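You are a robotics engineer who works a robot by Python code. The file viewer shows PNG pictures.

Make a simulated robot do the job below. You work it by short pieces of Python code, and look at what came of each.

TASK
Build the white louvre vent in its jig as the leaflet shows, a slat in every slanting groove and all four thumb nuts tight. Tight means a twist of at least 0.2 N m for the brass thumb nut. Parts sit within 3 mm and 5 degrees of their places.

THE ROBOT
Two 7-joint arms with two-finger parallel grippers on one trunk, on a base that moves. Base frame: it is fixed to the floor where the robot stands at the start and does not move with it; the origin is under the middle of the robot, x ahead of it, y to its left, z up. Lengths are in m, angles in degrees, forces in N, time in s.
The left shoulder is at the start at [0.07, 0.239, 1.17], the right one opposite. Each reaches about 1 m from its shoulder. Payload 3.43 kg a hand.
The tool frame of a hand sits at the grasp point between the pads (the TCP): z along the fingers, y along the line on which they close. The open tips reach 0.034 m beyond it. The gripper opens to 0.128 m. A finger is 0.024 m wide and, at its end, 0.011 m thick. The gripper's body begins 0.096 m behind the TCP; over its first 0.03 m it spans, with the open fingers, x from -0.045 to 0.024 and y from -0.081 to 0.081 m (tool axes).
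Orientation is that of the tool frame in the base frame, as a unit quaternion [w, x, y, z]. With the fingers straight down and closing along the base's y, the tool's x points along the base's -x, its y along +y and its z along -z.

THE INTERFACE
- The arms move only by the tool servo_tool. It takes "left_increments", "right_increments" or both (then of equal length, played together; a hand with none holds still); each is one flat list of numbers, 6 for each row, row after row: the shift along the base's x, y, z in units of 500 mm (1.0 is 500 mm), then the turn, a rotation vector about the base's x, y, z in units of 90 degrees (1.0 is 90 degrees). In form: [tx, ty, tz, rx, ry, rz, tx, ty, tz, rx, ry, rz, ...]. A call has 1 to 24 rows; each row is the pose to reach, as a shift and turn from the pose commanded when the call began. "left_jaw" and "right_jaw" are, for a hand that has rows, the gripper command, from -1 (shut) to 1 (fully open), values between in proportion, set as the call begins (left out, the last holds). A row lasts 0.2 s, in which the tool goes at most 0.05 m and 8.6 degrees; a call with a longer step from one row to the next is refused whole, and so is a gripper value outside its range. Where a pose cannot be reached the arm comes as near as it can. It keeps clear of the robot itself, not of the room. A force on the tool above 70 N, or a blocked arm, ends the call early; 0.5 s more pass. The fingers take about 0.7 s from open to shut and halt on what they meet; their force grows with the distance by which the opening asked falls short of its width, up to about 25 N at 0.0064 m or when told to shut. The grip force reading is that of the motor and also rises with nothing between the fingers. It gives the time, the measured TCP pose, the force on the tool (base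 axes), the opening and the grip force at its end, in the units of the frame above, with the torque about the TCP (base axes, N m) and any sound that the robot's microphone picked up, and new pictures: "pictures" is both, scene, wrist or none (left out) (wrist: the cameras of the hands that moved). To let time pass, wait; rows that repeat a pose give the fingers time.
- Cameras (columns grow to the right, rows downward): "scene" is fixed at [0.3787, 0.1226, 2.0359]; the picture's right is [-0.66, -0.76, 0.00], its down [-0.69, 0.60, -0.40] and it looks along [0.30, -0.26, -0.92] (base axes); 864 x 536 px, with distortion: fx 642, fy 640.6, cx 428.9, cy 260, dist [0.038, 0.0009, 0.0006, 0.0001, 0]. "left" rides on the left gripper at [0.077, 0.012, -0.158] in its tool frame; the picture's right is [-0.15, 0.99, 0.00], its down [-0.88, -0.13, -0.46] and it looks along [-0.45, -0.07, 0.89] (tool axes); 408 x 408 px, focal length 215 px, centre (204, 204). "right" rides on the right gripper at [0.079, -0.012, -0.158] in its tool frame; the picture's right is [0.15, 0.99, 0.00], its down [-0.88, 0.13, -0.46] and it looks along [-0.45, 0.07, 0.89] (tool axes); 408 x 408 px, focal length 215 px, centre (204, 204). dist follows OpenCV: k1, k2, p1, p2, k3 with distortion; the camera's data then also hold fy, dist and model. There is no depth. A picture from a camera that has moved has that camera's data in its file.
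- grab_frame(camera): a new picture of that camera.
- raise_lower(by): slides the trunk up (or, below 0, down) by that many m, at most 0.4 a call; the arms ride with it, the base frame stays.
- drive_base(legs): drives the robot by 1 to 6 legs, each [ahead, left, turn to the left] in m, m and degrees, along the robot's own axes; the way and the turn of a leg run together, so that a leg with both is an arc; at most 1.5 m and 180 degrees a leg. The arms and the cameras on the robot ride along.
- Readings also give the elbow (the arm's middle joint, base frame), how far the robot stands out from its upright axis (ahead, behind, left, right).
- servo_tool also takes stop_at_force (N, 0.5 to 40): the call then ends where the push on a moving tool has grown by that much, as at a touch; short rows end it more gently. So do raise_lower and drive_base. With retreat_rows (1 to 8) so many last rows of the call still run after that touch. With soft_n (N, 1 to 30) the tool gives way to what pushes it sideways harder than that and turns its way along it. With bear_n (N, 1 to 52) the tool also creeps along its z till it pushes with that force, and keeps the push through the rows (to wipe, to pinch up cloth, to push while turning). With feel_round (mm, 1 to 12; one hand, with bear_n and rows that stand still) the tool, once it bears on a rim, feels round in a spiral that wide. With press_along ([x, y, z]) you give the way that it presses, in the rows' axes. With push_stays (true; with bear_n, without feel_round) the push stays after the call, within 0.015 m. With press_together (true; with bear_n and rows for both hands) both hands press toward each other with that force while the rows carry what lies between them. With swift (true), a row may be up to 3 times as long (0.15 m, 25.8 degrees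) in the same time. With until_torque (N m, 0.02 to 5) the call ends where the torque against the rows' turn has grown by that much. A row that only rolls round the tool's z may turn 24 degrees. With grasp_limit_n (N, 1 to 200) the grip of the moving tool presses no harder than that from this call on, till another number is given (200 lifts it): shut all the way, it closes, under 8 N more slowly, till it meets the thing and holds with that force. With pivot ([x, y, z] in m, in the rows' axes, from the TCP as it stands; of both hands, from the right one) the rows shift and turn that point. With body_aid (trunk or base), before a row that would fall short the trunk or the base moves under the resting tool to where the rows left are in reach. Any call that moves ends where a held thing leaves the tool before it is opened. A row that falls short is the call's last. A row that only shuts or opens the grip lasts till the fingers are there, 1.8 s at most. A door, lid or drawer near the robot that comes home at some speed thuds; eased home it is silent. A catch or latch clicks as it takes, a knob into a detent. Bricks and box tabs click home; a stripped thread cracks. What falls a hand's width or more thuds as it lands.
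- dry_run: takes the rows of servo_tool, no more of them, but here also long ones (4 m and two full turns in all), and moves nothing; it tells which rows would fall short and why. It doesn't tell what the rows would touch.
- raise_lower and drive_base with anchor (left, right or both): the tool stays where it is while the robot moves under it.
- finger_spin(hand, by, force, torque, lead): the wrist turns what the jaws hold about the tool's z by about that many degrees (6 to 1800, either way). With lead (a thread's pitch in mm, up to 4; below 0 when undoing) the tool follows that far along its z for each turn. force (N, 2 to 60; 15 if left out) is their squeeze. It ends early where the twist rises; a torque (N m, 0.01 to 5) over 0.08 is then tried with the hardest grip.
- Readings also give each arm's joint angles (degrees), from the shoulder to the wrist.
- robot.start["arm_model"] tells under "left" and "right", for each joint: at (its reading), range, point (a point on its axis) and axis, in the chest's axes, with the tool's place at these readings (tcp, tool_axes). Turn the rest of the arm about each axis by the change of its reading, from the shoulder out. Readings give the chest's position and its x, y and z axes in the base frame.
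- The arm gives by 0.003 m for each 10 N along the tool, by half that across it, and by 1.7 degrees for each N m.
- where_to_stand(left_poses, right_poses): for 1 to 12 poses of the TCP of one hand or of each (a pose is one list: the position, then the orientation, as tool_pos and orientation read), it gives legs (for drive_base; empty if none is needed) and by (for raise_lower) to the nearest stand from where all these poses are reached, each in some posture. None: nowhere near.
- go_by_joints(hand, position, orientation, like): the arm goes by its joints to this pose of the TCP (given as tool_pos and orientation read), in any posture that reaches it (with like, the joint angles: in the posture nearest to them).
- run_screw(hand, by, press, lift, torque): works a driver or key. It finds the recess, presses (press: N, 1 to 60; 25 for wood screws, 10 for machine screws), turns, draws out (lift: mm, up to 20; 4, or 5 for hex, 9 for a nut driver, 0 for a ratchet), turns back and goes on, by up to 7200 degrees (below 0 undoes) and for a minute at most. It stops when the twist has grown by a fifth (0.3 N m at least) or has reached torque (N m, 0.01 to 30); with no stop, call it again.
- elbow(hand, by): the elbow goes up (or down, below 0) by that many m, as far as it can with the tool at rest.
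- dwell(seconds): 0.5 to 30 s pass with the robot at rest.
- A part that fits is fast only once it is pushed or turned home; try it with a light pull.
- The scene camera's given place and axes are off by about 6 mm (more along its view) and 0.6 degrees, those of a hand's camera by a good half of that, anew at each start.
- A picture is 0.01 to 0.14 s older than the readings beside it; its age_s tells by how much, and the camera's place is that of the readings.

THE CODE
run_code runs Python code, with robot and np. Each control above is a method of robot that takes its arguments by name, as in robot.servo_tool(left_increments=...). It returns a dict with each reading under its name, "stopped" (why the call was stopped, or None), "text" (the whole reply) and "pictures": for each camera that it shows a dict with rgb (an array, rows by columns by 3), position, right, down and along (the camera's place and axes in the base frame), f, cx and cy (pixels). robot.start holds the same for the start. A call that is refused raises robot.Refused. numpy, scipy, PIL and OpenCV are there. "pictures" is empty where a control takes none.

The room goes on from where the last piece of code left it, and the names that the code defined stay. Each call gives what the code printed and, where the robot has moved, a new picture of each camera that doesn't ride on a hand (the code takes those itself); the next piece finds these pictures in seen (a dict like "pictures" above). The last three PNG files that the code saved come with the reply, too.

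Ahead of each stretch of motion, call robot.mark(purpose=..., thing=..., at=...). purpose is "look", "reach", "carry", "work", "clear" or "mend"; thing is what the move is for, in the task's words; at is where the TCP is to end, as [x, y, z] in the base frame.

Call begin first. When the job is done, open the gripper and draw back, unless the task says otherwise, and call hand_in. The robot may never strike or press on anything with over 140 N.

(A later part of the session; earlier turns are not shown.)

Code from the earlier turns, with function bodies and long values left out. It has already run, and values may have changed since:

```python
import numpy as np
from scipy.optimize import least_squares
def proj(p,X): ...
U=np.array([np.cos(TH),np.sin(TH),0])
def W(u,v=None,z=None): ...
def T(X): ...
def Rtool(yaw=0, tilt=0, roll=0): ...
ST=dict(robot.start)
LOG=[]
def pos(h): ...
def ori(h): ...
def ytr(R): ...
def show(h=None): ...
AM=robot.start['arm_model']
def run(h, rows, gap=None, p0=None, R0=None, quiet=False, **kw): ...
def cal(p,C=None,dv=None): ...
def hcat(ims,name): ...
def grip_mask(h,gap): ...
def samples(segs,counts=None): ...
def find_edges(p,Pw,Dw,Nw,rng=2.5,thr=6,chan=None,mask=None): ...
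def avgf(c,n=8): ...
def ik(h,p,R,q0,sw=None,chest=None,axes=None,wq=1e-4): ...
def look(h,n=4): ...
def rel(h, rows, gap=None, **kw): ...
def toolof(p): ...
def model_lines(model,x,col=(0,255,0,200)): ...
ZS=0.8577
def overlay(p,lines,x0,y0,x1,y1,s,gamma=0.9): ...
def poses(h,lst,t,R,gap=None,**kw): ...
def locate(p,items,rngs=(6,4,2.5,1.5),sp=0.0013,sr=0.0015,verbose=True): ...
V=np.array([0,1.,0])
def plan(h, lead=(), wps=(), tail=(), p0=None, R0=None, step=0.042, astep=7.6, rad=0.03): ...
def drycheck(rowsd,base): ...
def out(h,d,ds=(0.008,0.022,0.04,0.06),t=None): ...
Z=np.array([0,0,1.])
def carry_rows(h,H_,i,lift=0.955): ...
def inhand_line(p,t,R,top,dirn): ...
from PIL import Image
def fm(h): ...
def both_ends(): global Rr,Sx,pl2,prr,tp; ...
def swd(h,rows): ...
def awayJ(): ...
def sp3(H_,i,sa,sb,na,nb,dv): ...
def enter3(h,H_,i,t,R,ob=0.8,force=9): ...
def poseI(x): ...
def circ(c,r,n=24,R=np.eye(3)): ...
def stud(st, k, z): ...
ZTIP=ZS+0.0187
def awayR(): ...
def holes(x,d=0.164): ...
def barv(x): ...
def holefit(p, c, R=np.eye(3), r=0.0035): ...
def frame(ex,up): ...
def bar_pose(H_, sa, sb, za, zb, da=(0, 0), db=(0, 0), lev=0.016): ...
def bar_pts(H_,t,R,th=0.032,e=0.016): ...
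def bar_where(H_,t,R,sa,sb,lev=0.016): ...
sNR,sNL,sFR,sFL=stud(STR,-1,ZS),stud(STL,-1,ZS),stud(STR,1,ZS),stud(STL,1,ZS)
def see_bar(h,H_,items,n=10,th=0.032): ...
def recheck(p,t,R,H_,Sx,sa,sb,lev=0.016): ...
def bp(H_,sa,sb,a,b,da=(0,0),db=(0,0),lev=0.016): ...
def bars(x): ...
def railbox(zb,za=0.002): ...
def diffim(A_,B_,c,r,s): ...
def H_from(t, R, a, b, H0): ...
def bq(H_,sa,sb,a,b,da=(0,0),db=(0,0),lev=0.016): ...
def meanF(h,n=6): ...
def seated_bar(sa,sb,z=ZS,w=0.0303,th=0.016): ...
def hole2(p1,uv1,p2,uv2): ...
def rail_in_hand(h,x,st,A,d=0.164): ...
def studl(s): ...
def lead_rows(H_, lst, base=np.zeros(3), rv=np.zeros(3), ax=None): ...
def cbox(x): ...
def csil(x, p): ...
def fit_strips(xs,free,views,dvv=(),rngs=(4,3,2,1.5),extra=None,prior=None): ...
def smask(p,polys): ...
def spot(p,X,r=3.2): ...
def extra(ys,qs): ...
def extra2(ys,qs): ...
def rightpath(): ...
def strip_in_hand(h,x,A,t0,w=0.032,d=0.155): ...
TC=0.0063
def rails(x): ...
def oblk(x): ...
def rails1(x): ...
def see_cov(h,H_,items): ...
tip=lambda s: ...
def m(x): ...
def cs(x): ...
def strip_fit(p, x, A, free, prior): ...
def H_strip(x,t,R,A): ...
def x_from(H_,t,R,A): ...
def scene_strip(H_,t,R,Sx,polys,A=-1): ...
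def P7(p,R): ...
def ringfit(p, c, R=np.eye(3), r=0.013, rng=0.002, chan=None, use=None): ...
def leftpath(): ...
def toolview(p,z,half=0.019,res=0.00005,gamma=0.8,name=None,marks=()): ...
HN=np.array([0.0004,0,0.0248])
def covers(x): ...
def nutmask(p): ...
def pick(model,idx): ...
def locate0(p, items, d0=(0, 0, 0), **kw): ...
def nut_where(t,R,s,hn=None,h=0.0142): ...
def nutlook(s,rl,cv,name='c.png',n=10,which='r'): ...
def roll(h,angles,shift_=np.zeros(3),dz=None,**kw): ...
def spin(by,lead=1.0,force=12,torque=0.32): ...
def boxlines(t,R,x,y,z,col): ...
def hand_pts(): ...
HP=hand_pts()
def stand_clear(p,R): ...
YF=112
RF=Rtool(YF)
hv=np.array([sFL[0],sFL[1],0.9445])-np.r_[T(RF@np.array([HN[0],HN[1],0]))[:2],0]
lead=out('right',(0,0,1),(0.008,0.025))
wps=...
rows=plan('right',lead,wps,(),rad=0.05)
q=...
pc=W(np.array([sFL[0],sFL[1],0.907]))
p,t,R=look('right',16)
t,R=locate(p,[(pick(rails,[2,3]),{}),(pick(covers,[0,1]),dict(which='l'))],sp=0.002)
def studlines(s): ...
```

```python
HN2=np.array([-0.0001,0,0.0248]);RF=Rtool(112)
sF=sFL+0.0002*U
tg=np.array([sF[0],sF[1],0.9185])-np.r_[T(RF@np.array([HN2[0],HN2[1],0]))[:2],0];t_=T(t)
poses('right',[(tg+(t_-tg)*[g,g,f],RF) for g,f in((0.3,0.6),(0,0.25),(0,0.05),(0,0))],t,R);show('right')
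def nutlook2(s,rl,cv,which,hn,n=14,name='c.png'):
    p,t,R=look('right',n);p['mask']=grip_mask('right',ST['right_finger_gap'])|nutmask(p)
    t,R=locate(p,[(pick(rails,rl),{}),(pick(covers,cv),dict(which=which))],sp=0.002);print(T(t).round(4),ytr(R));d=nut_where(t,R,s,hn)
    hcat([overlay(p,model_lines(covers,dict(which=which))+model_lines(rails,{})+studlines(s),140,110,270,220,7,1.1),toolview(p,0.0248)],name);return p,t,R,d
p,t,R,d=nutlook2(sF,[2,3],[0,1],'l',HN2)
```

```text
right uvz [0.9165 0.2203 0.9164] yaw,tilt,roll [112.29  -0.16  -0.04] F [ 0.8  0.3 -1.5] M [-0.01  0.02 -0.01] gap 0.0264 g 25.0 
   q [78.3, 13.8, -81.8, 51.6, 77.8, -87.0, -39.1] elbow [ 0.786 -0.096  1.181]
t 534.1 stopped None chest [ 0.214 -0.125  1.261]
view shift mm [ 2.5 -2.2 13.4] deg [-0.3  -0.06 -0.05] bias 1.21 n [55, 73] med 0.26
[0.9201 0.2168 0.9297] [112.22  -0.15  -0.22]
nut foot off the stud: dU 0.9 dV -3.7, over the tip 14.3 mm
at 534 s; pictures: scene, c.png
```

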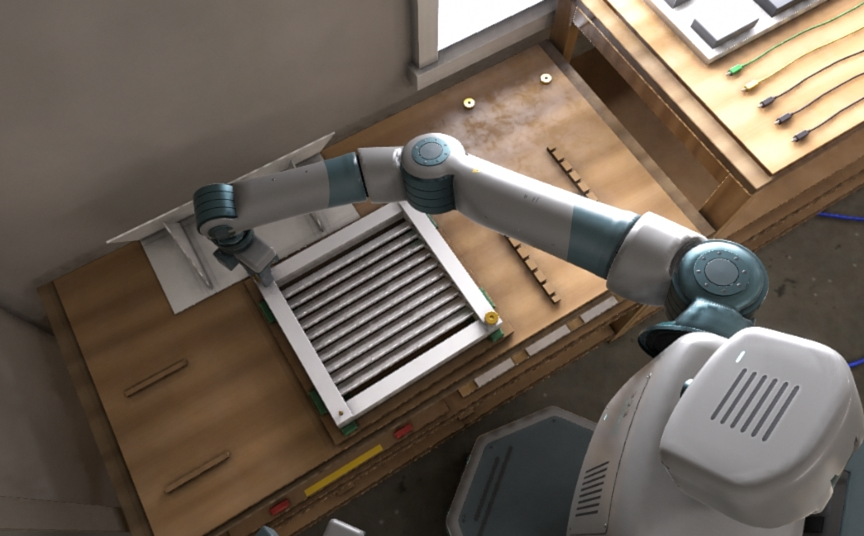

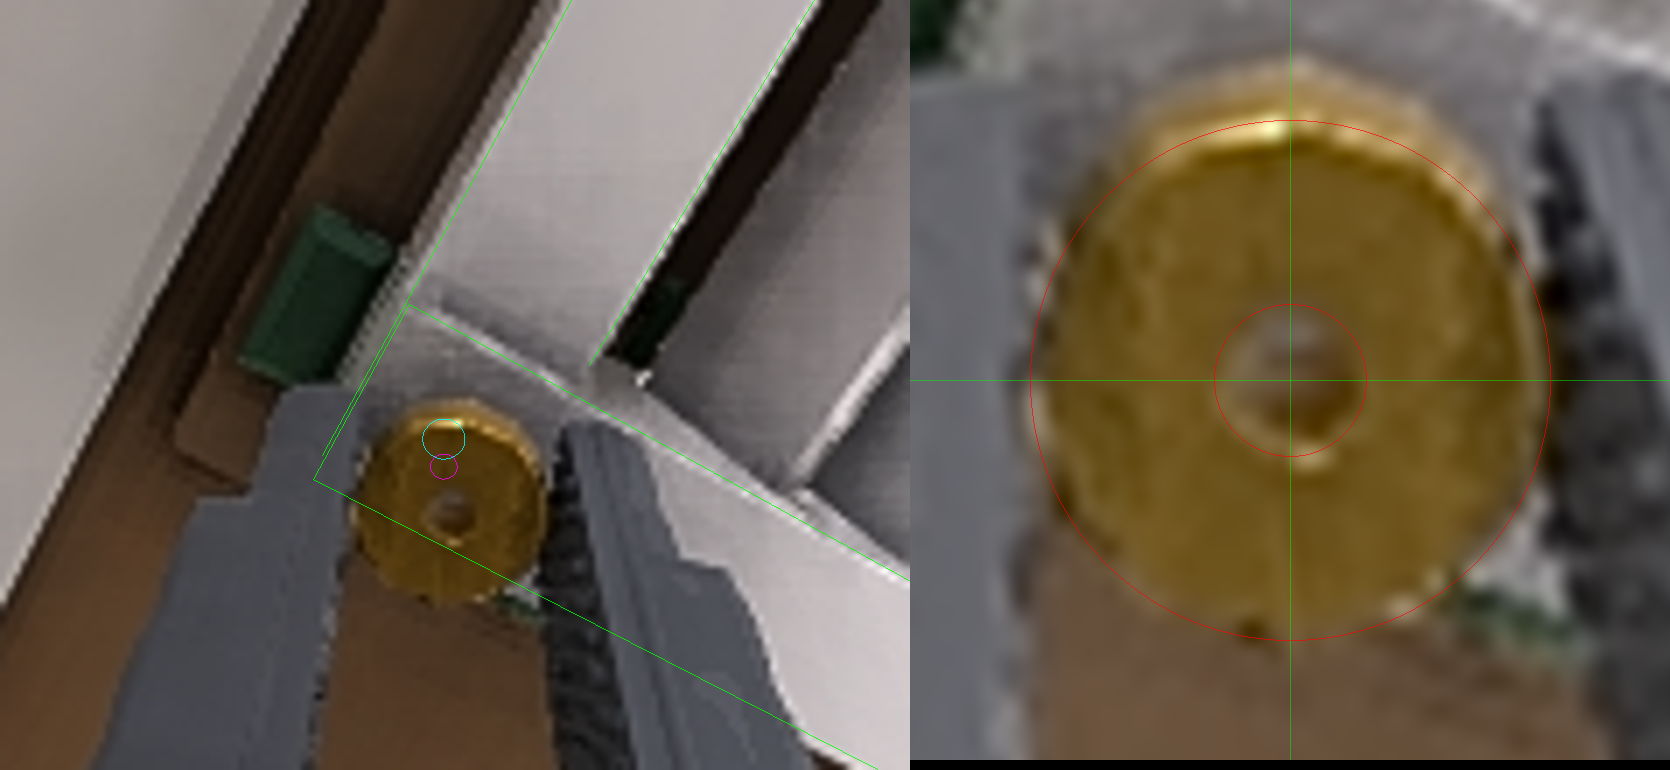

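```python
def locate2(p,items,dv0,rngs=(3,2,1.5),b=0.15):
    S_=[]
    for it in items:
        model,x=it[:2];sg,o,R=model(x);P_,D,N,_,ids=samples(sg);S_.append((W(o+P_@R.T),W(D@R.T),W(N@R.T),None))
    p['dv']=np.array(dv0,float)
    for rng in rngs:
        E=[find_edges(p,Pw,Dw,Nw,rng,6,ch) for Pw,Dw,Nw,ch in S_]
        def res(a):
            dv=np.array(dv0,float);dv[:2]+=a;q=cal(p,None,dv);return [(((e-proj(q,s[0]))*n).sum(1)-b)[ok] for s,(e,n,ok,gm) in zip(S_,E)]
        s=least_squares(lambda a:np.concatenate(res(a))/0.25,p['dv'][:2]-dv0[:2],loss='soft_l1',x_scale=.001);p['dv']=np.array(dv0,float);p['dv'][:2]+=s.x
    print('shift mm',(T(p['dv'][:3])*1000).round(1),'per edge n, median px',[(len(r),round(float(np.median(r)),2) if len(r) else None) for r in res(s.x)])
    return toolof(p)
dv0=np.r_[W(np.array([0.8,-0.3,3.0]))*1e-3,np.radians(W(np.array([-0.07,-0.04,-0.03])))]
its=[(pick(rails,[2]),{}),(pick(rails,[3]),{}),(pick(covers,[0]),dict(which='l')),(pick(covers,[1]),dict(which='l'))]
t,R=locate2(p,its,dv0);print(T(t).round(4),ytr(R));d=nut_where(t,R,sF,HN2)
overlay(p,model_lines(covers,dict(which='l'))+model_lines(rails,{})+studlines(sF),130,40,408,290,5,1.1).save('c.png')
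```

```text
shift mm [0.8 1.4 3. ] per edge n, median px [(27, 0.14), (28, 0.09), (0, None), (53, 0.09)]
[0.9183 0.221  0.9195] [112.24  -0.17   0.  ]
nut foot off the stud: dU -0.9 dV 0.8, over the tip 4.1 mm
at 534 s; pictures: c.png
```

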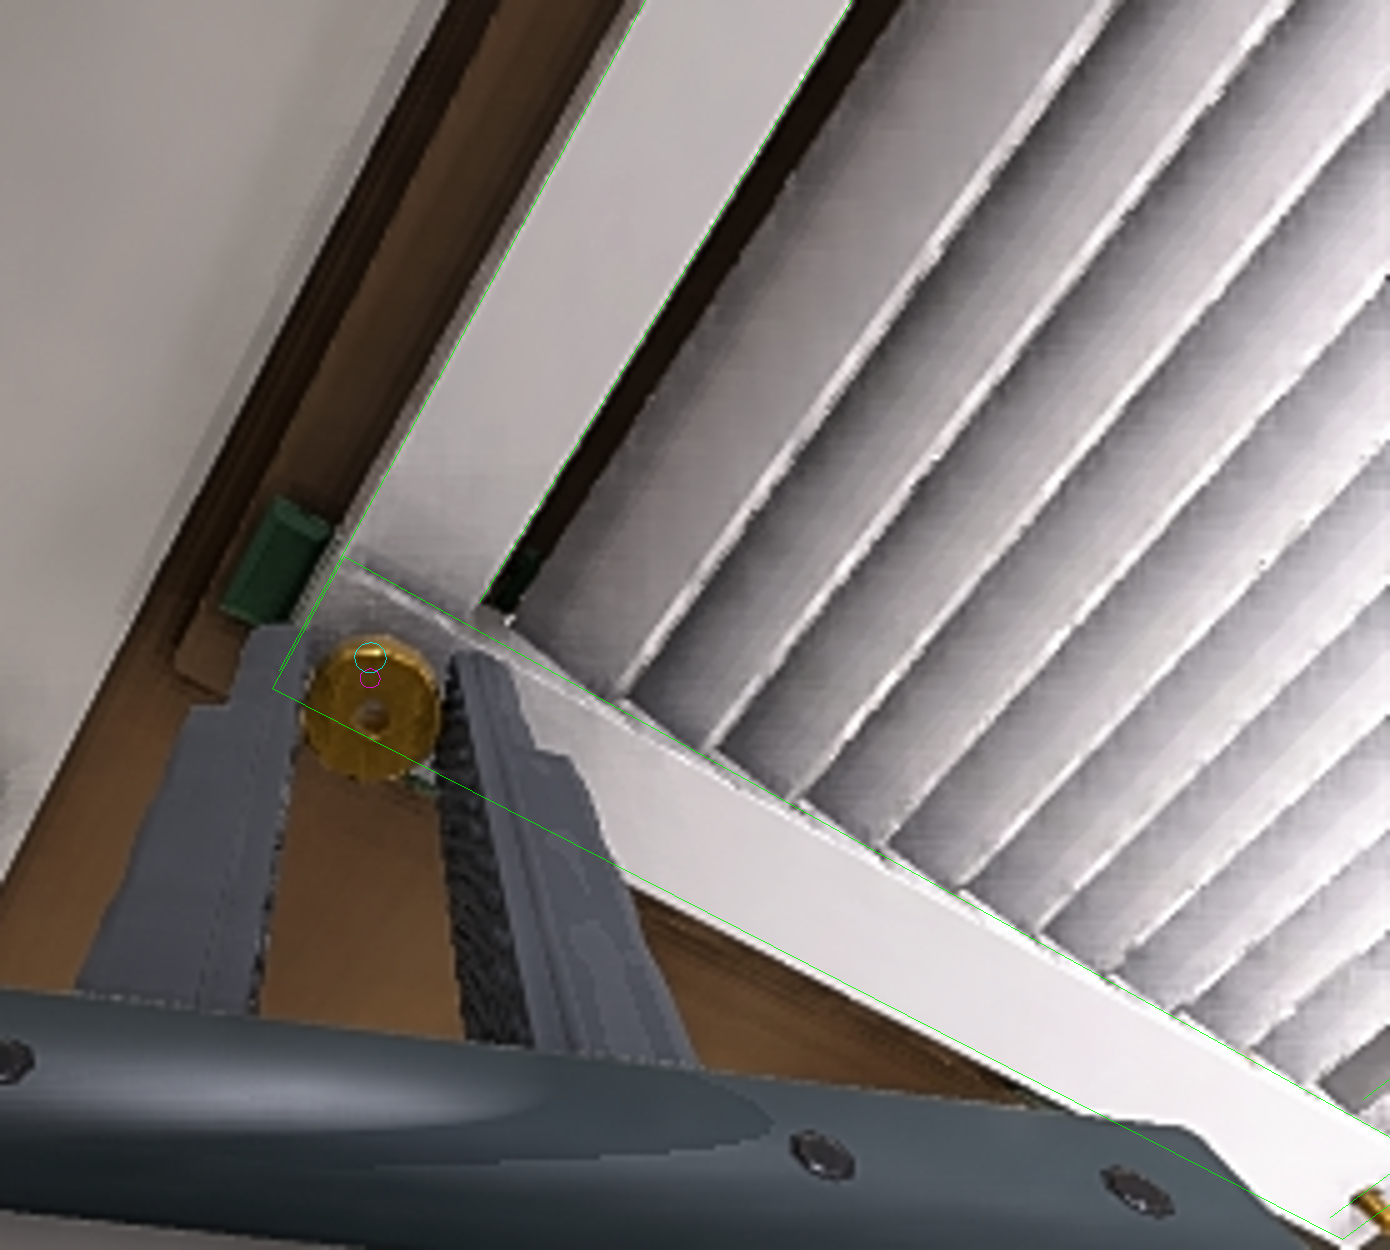

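```python
its=[(pick(rails,[2]),{}),(pick(rails,[3]),{}),(pick(covers,[0]),dict(which='l'))]
t,R=locate2(p,its,dv0);print(T(t).round(4),ytr(R));d=nut_where(t,R,sF,HN2)
overlay(p,model_lines(covers,dict(which='l'))+model_lines(rails,{})+studlines(sF),130,40,408,290,5,1.1).save('c.png')
```

```text
shift mm [ 0.9 -1.   3. ] per edge n, median px [(27, 0.1), (29, 0.1), (23, 0.01)]
[0.9184 0.2187 0.9195] [112.24  -0.17   0.  ]
nut foot off the stud: dU -0.9 dV -1.6, over the tip 4.1 mm
at 534 s; pictures: c.png
```

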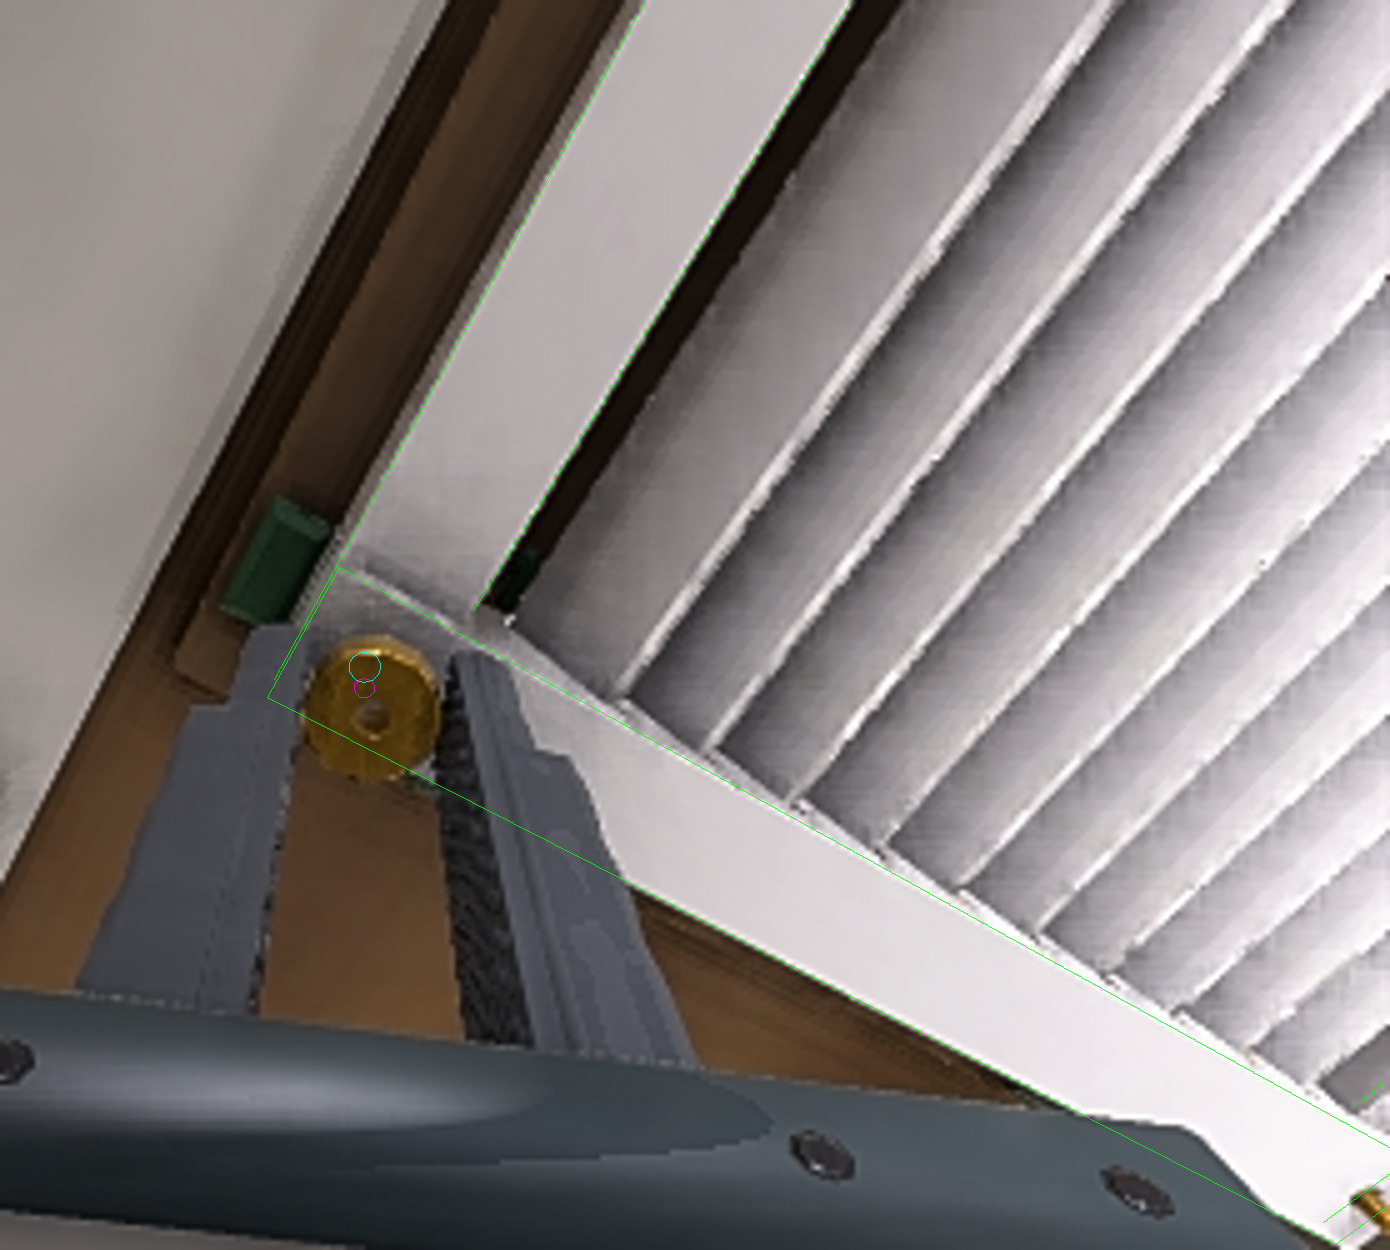

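```python
c=0.0008*U+0.0014*V
rows_=[(c+Z*-0.001,(0,0,0))]+[(c+Z*-(0.001+0.0015*k),(0,0,0)) for k in range(1,9)]
rel('right',rows_,stop_at_force=3);show('right')
p,t,R=look('right',12);p['mask']=grip_mask('right',ST['right_finger_gap'])|nutmask(p)
t,R=locate2(p,its,dv0);print(T(t).round(4),ytr(R));d=nut_where(t,R,sF,HN2)
hcat([overlay(p,model_lines(covers,dict(which='l'))+model_lines(rails,{})+studlines(sF),140,110,270,220,7,1.1),toolview(p,0.0248)],'c.png')
```

```text
>> ["stopped in row 3 (right hand): the force on the tool changed by as much as was asked; the commanded pose now lies on the row's line, as far along as the tool got"]
right uvz [0.9179 0.2188 0.9168] yaw,tilt,roll [112.2   -0.26   0.01] F [-0.1 -0.3  0.8] M [ 0.02  0.   -0.01] gap 0.0264 g 25.2 
   q [78.3, 13.7, -81.7, 51.3, 77.8, -86.9, -39.3] elbow [ 0.786 -0.096  1.181]
t 535.2 stopped stopped in row 3 (right hand): the force on the tool changed by as much as was asked; the commanded pose now lies on the row's line, as far along as the tool got chest [ 0.214 -0.125  1.261]
shift mm [ 0.  -0.7  3. ] per edge n, median px [(27, 0.06), (29, 0.07), (22, 0.02)]
[0.9193 0.2186 0.9188] [112.17  -0.19   0.03]
nut foot off the stud: dU 0.0 dV -1.6, over the tip 3.4 mm
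at 535 s; pictures: scene, c.png
```

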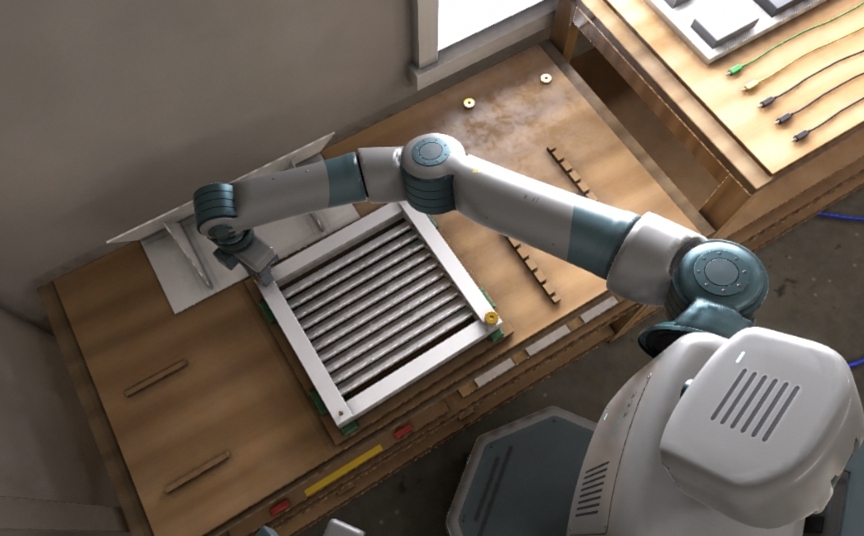

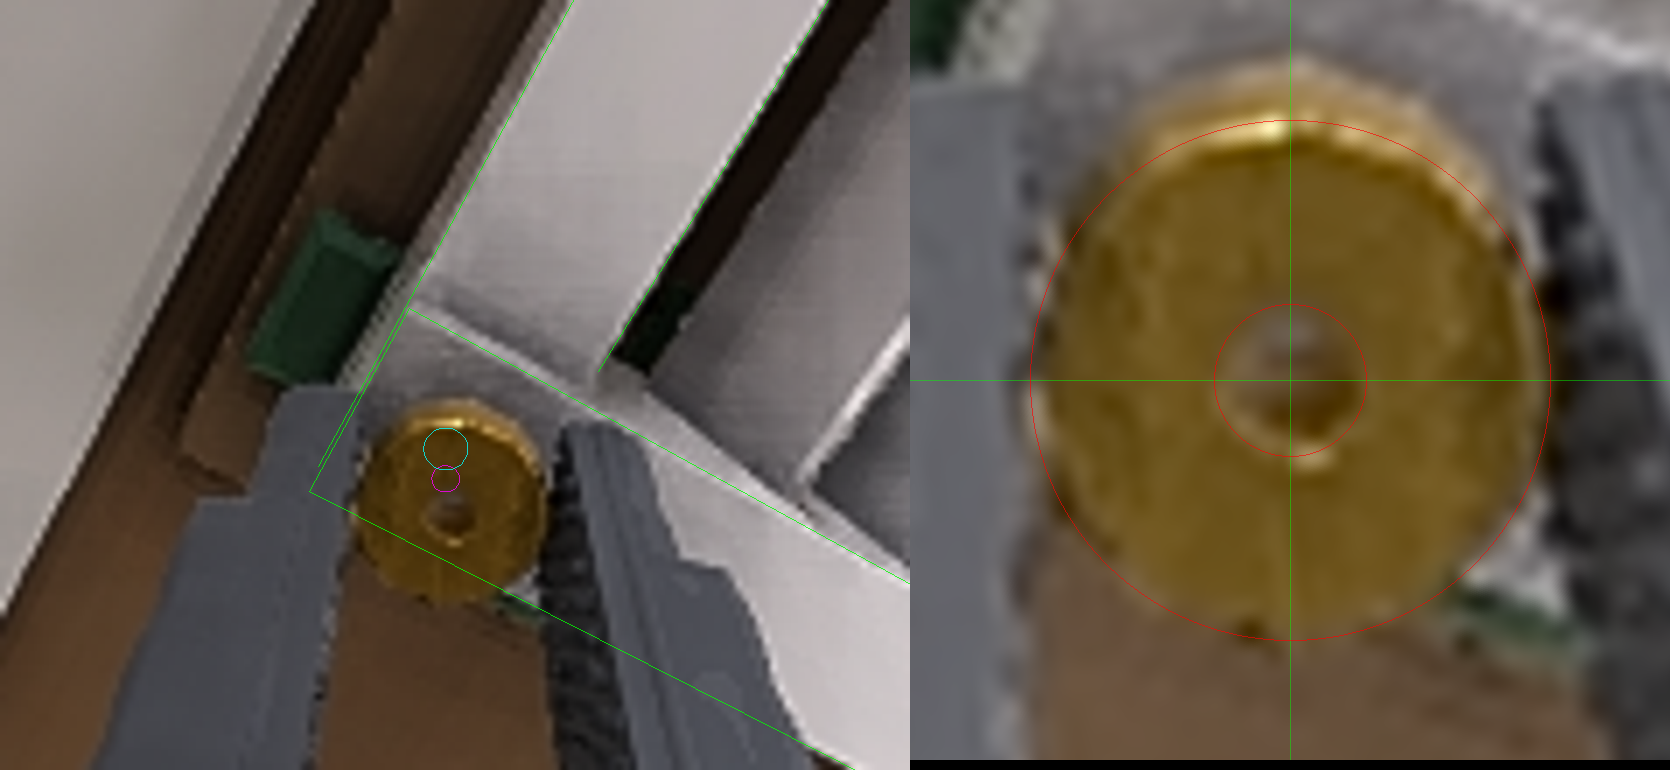

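```python
p,t,R=look('right',20);p['mask']=grip_mask('right',ST['right_finger_gap'])|nutmask(p);print('reading',T(t).round(4),T(pos('right')).round(4))
ims=[]
for dz in(-1,1,3):
    dv=np.r_[W(np.array([0.,0.,dz]))*1e-3,0,0,0]
    t,R=locate2(p,its,dv);print(dz,T(t).round(4),ytr(R));d=nut_where(t,R,sF,HN2)
    ims.append(overlay(p,model_lines(covers,dict(which='l'))+model_lines(rails,{})+studlines(sF)+studlines(sNL),360,230,408,300,13,0.8))
hcat(ims,'c.png')
```

```text
reading [0.9192 0.2195 0.9159] [0.9179 0.2188 0.9168]
shift mm [-0.6  0.5 -1. ] per edge n, median px [(27, -0.25), (28, -0.16), (22, 0.01)]
-1 [0.9186 0.22   0.9149] [112.2   -0.23   0.1 ]
nut foot off the stud: dU -0.7 dV -0.1, over the tip -0.5 mm
shift mm [-0.2 -0.2  1. ] per edge n, median px [(27, 0.0), (29, -0.05), (22, 0.01)]
1 [0.9189 0.2193 0.9169] [112.2   -0.23   0.1 ]
nut foot off the stud: dU -0.3 dV -0.9, over the tip 1.5 mm
shift mm [ 0.1 -1.   3. ] per edge n, median px [(27, 0.06), (29, 0.08), (22, 0.0)]
3 [0.9193 0.2185 0.9189] [112.2   -0.23   0.1 ]
nut foot off the stud: dU 0.0 dV -1.7, over the tip 3.5 mm
at 535 s; pictures: c.png
```

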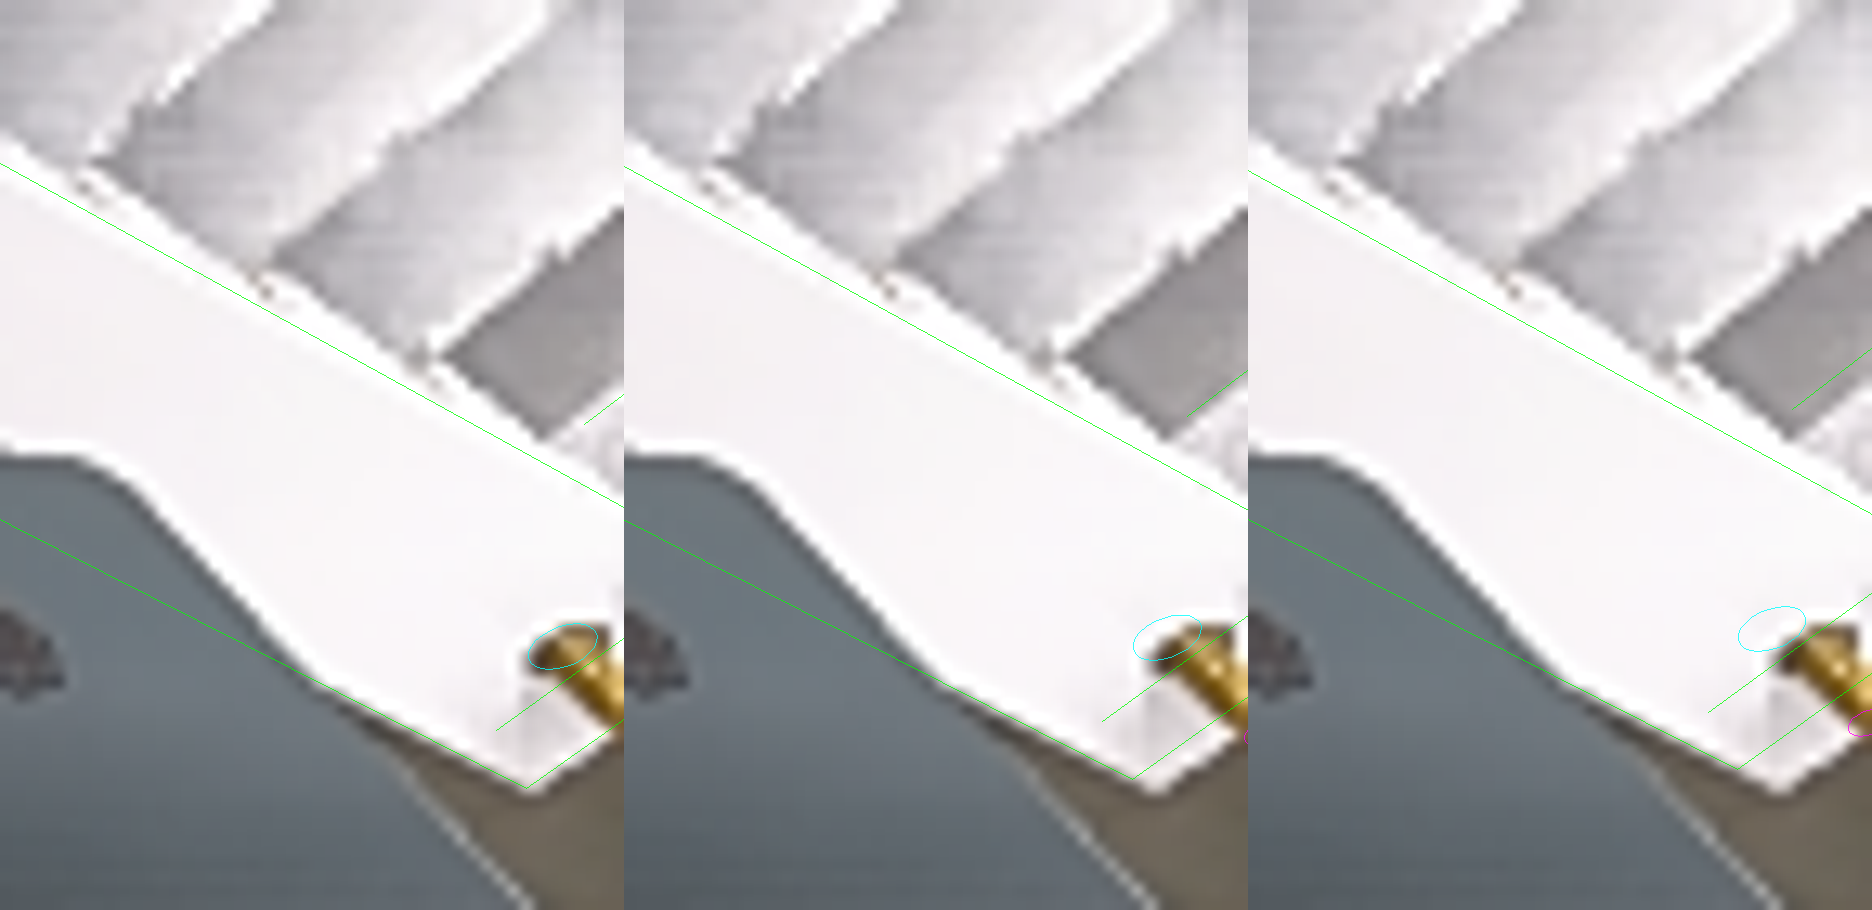

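```python
c=0.0008*U+0.0001*V
rows_=[(c+Z*0.0003,(0,0,0))]+[(c+Z*-(0.0012*k),(0,0,0)) for k in range(1,9)]
rel('right',rows_,stop_at_force=4);show('right')
p,t,R=look('right',12);p['mask']=grip_mask('right',ST['right_finger_gap'])|nutmask(p)
dvF=np.r_[W(np.array([0.,0.,-1.2]))*1e-3,0,0,0]
t,R=locate2(p,its,dvF);print(T(t).round(4),ytr(R));d=nut_where(t,R,sF,HN2)
hcat([overlay(p,model_lines(covers,dict(which='l'))+model_lines(rails,{})+studlines(sF),140,110,270,220,7,1.1),toolview(p,0.0248)],'c.png')
```

```text
>> ["stopped in row 9 (right hand): the force on the tool changed by as much as was asked; the commanded pose now lies on the row's line, as far along as the tool got"]
right uvz [0.9186 0.2213 0.9093] yaw,tilt,roll [112.2  -0.   -0. ] F [0.8 0.  0.5] M [ 0.05 -0.05  0.02] gap 0.0264 g 25.2 
   q [77.8, 13.4, -81.6, 50.4, 77.4, -86.4, -39.8] elbow [ 0.786 -0.093  1.176]
t 537.8 stopped stopped in row 9 (right hand): the force on the tool changed by as much as was asked; the commanded pose now lies on the row's line, as far along as the tool got chest [ 0.214 -0.125  1.261]
shift mm [ 0.4 -0.  -1.2] per edge n, median px [(26, -0.23), (28, -0.21), (19, 0.01)]
[0.92   0.2205 0.9085] [112.26  -0.13   0.03]
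nut foot off the stud: dU 0.8 dV 0.3, over the tip -6.9 mm
at 538 s; pictures: scene, c.png
```

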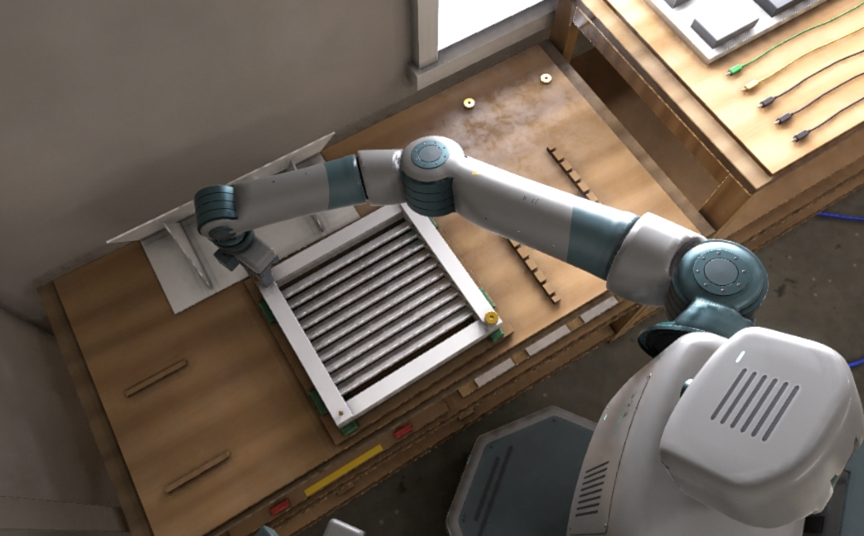

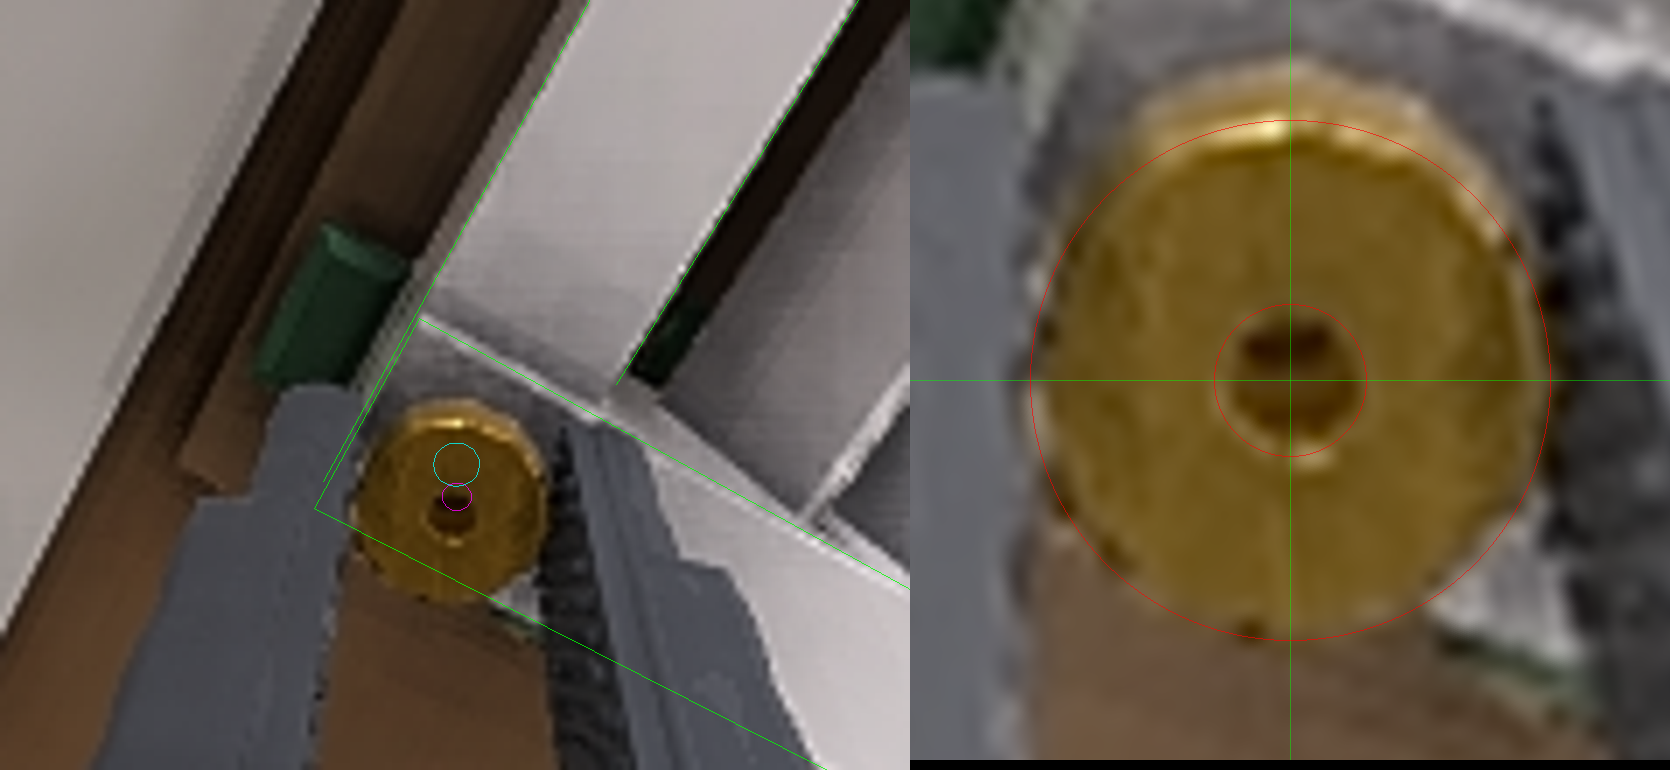

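```python
ang=[23.5*k for k in range(1,9)]
z_=T(ori('right')[:,2]);inc=[]
for a in ang: inc+=[0,0,0]+list(W(z_*a)/90)
print(robot.dry_run(right_increments=[float(x) for x in inc])['text'])
robot.mark(purpose='work',thing='second thumb nut, screwed tight on the far-left stud',at=list(W(np.array([sFL[0],sFL[1],0.905]))))
roll('right',ang,bear_n=3,until_torque=0.15);show('right')
p,t,R=look('right',8)
hcat([Image.fromarray(p['rgb']).resize((760,760),Image.LANCZOS),toolview(p,0.0248)],'c.png')
```

```text
every row is in reach
right uvz [0.9185 0.2215 0.9088] yaw,tilt,roll [-75.76   0.13  -0.22] F [ 1.7  1.  -0.7] M [ 0.02 -0.08 -0.02] gap 0.0264 g 24.7 
   q [70.1, 10.8, -60.4, 50.6, 58.3, -95.7, 144.7] elbow [ 0.767 -0.086  1.129]
t 540.7 stopped None chest [ 0.214 -0.125  1.261]
at 541 s; pictures: scene, c.png
```

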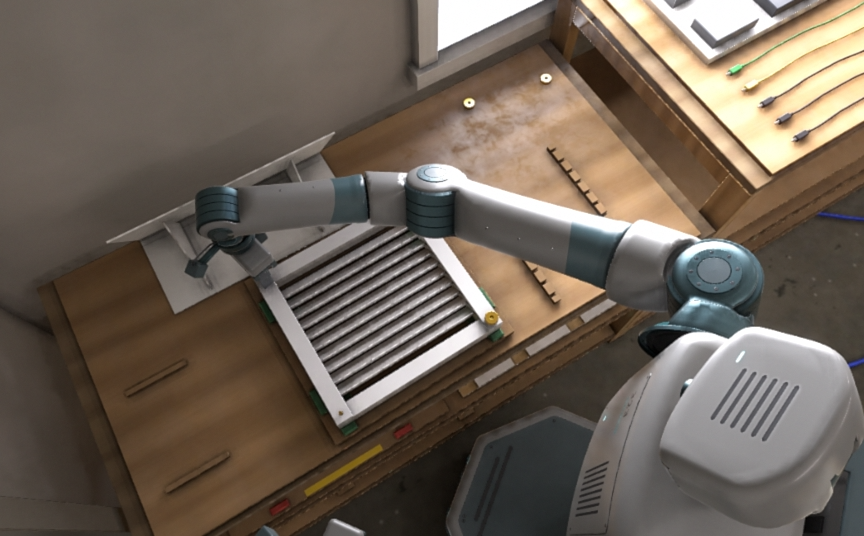

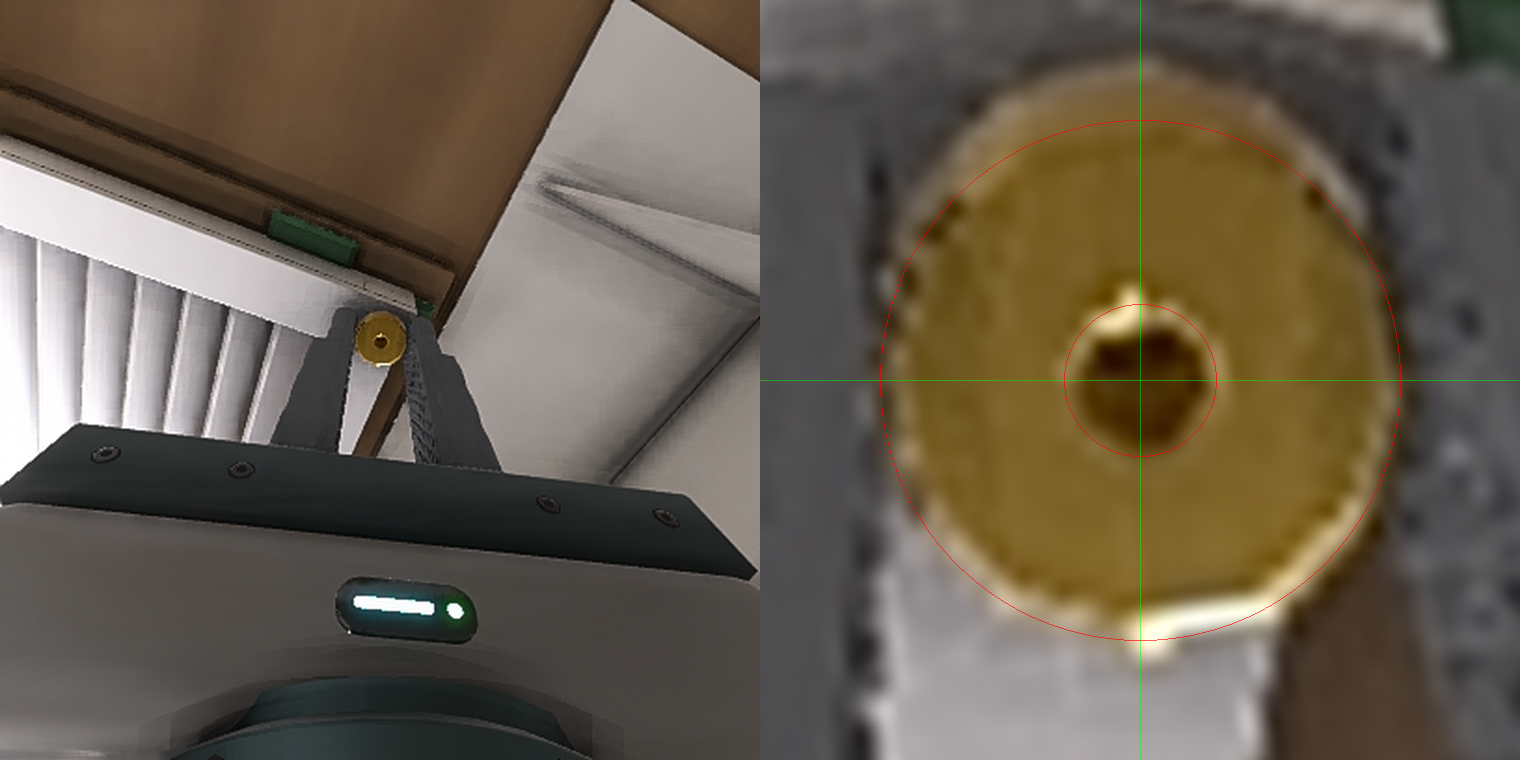

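```python
SB=avgf('scene',8)
r=spin(1800)
p,t,R=look('right',8)
hcat([Image.fromarray(p['rgb']).resize((760,760),Image.LANCZOS),toolview(p,0.0248)],'c.png')
```

```text
['fingers rolled: 1090.0', 'strokes: 7']
right uvz [0.9186 0.2207 0.9059] yaw,tilt,roll [-85.65  -0.37  -0.29] F [-0.4  0.2  1.3] M [-0.03  0.   -0.02] gap 0.0415 g 0.1 
   q [58.7, -8.6, -1.2, 49.4, -3.5, -108.8, 128.5] elbow [ 0.68  -0.01   1.069]
t 608.0 stopped None chest [ 0.213 -0.124  1.262]
tool sank 2.9 mm in 67.3 s
at 608 s; pictures: scene, c.png
```

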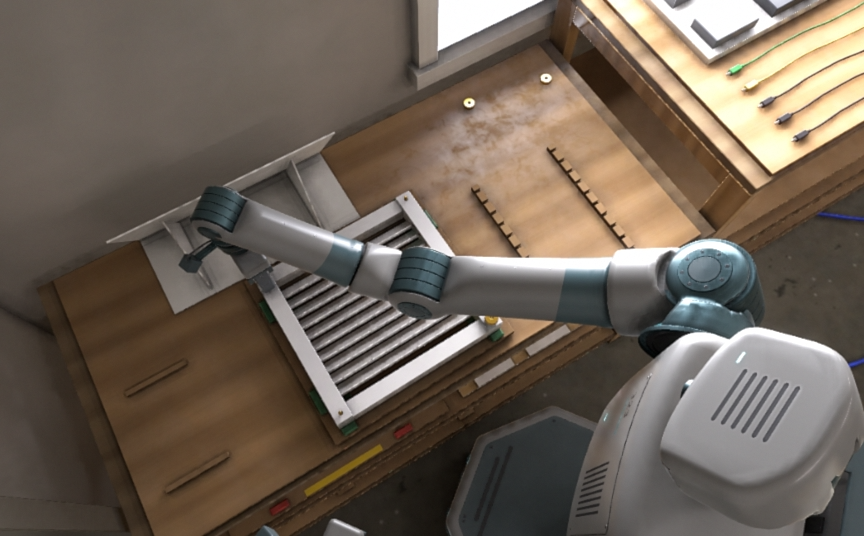

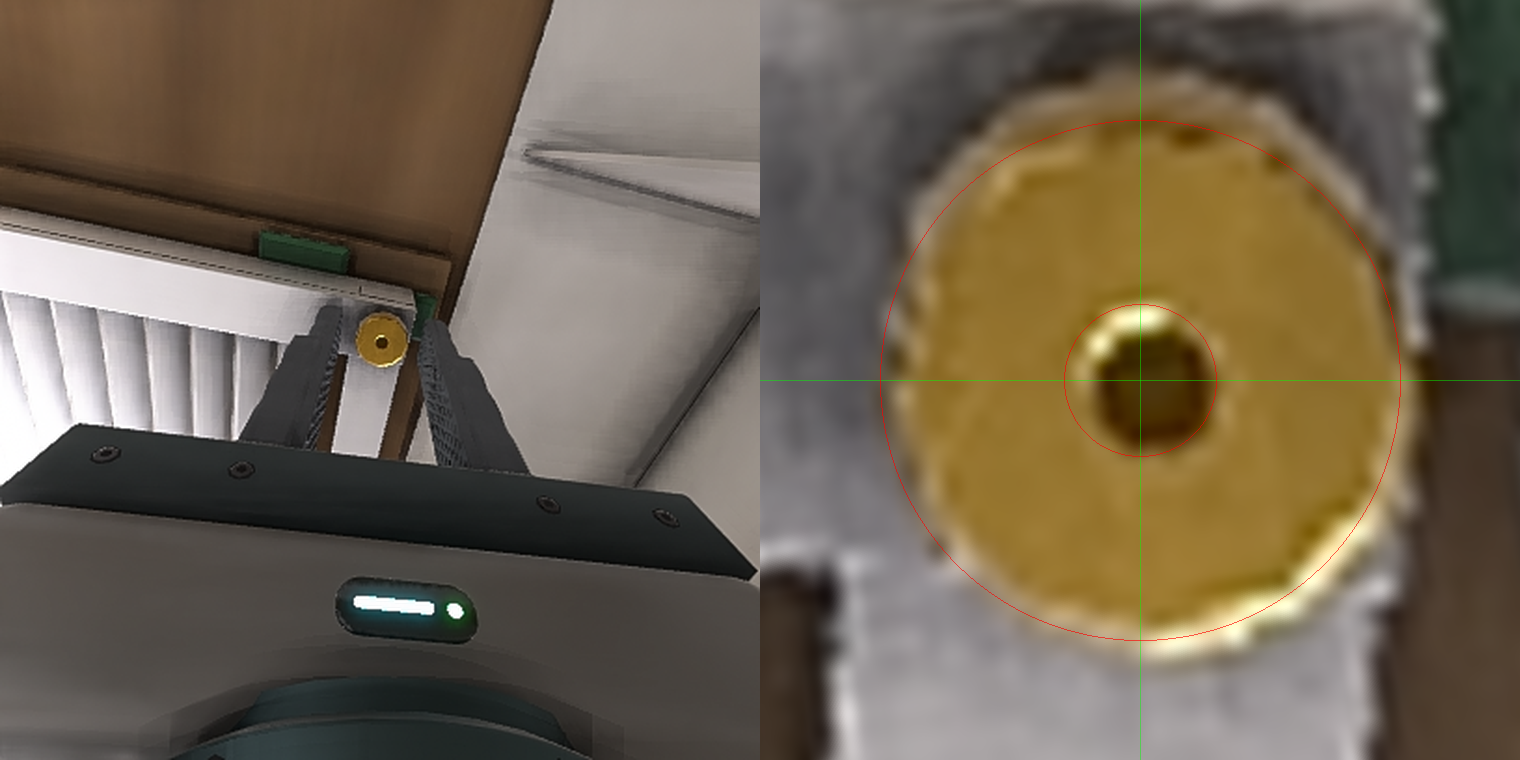

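```python
r=spin(720)
p,t,R=look('right',8)
hcat([Image.fromarray(p['rgb']).resize((760,760),Image.LANCZOS),toolview(p,0.0248)],'c.png')
```

```text
['fingers rolled: 174.0', 'strokes: 3', 'stopped: the twist at the wrist rose to the torque asked for']
right uvz [0.9179 0.2196 0.9049] yaw,tilt,roll [-80.46  -0.43  -0.4 ] F [ 0.5 -0.3  0.5] M [-0.01 -0.01  0.02] gap 0.0415 g 0.1 
   q [58.6, -10.5, 3.7, 49.7, -9.0, -108.7, 120.5] elbow [0.669 0.002 1.07 ]
t 631.5 stopped the twist at the wrist rose to the torque asked for chest [ 0.213 -0.124  1.262]
tool sank 1.0 mm in 23.5 s
at 632 s; pictures: scene, c.png
```

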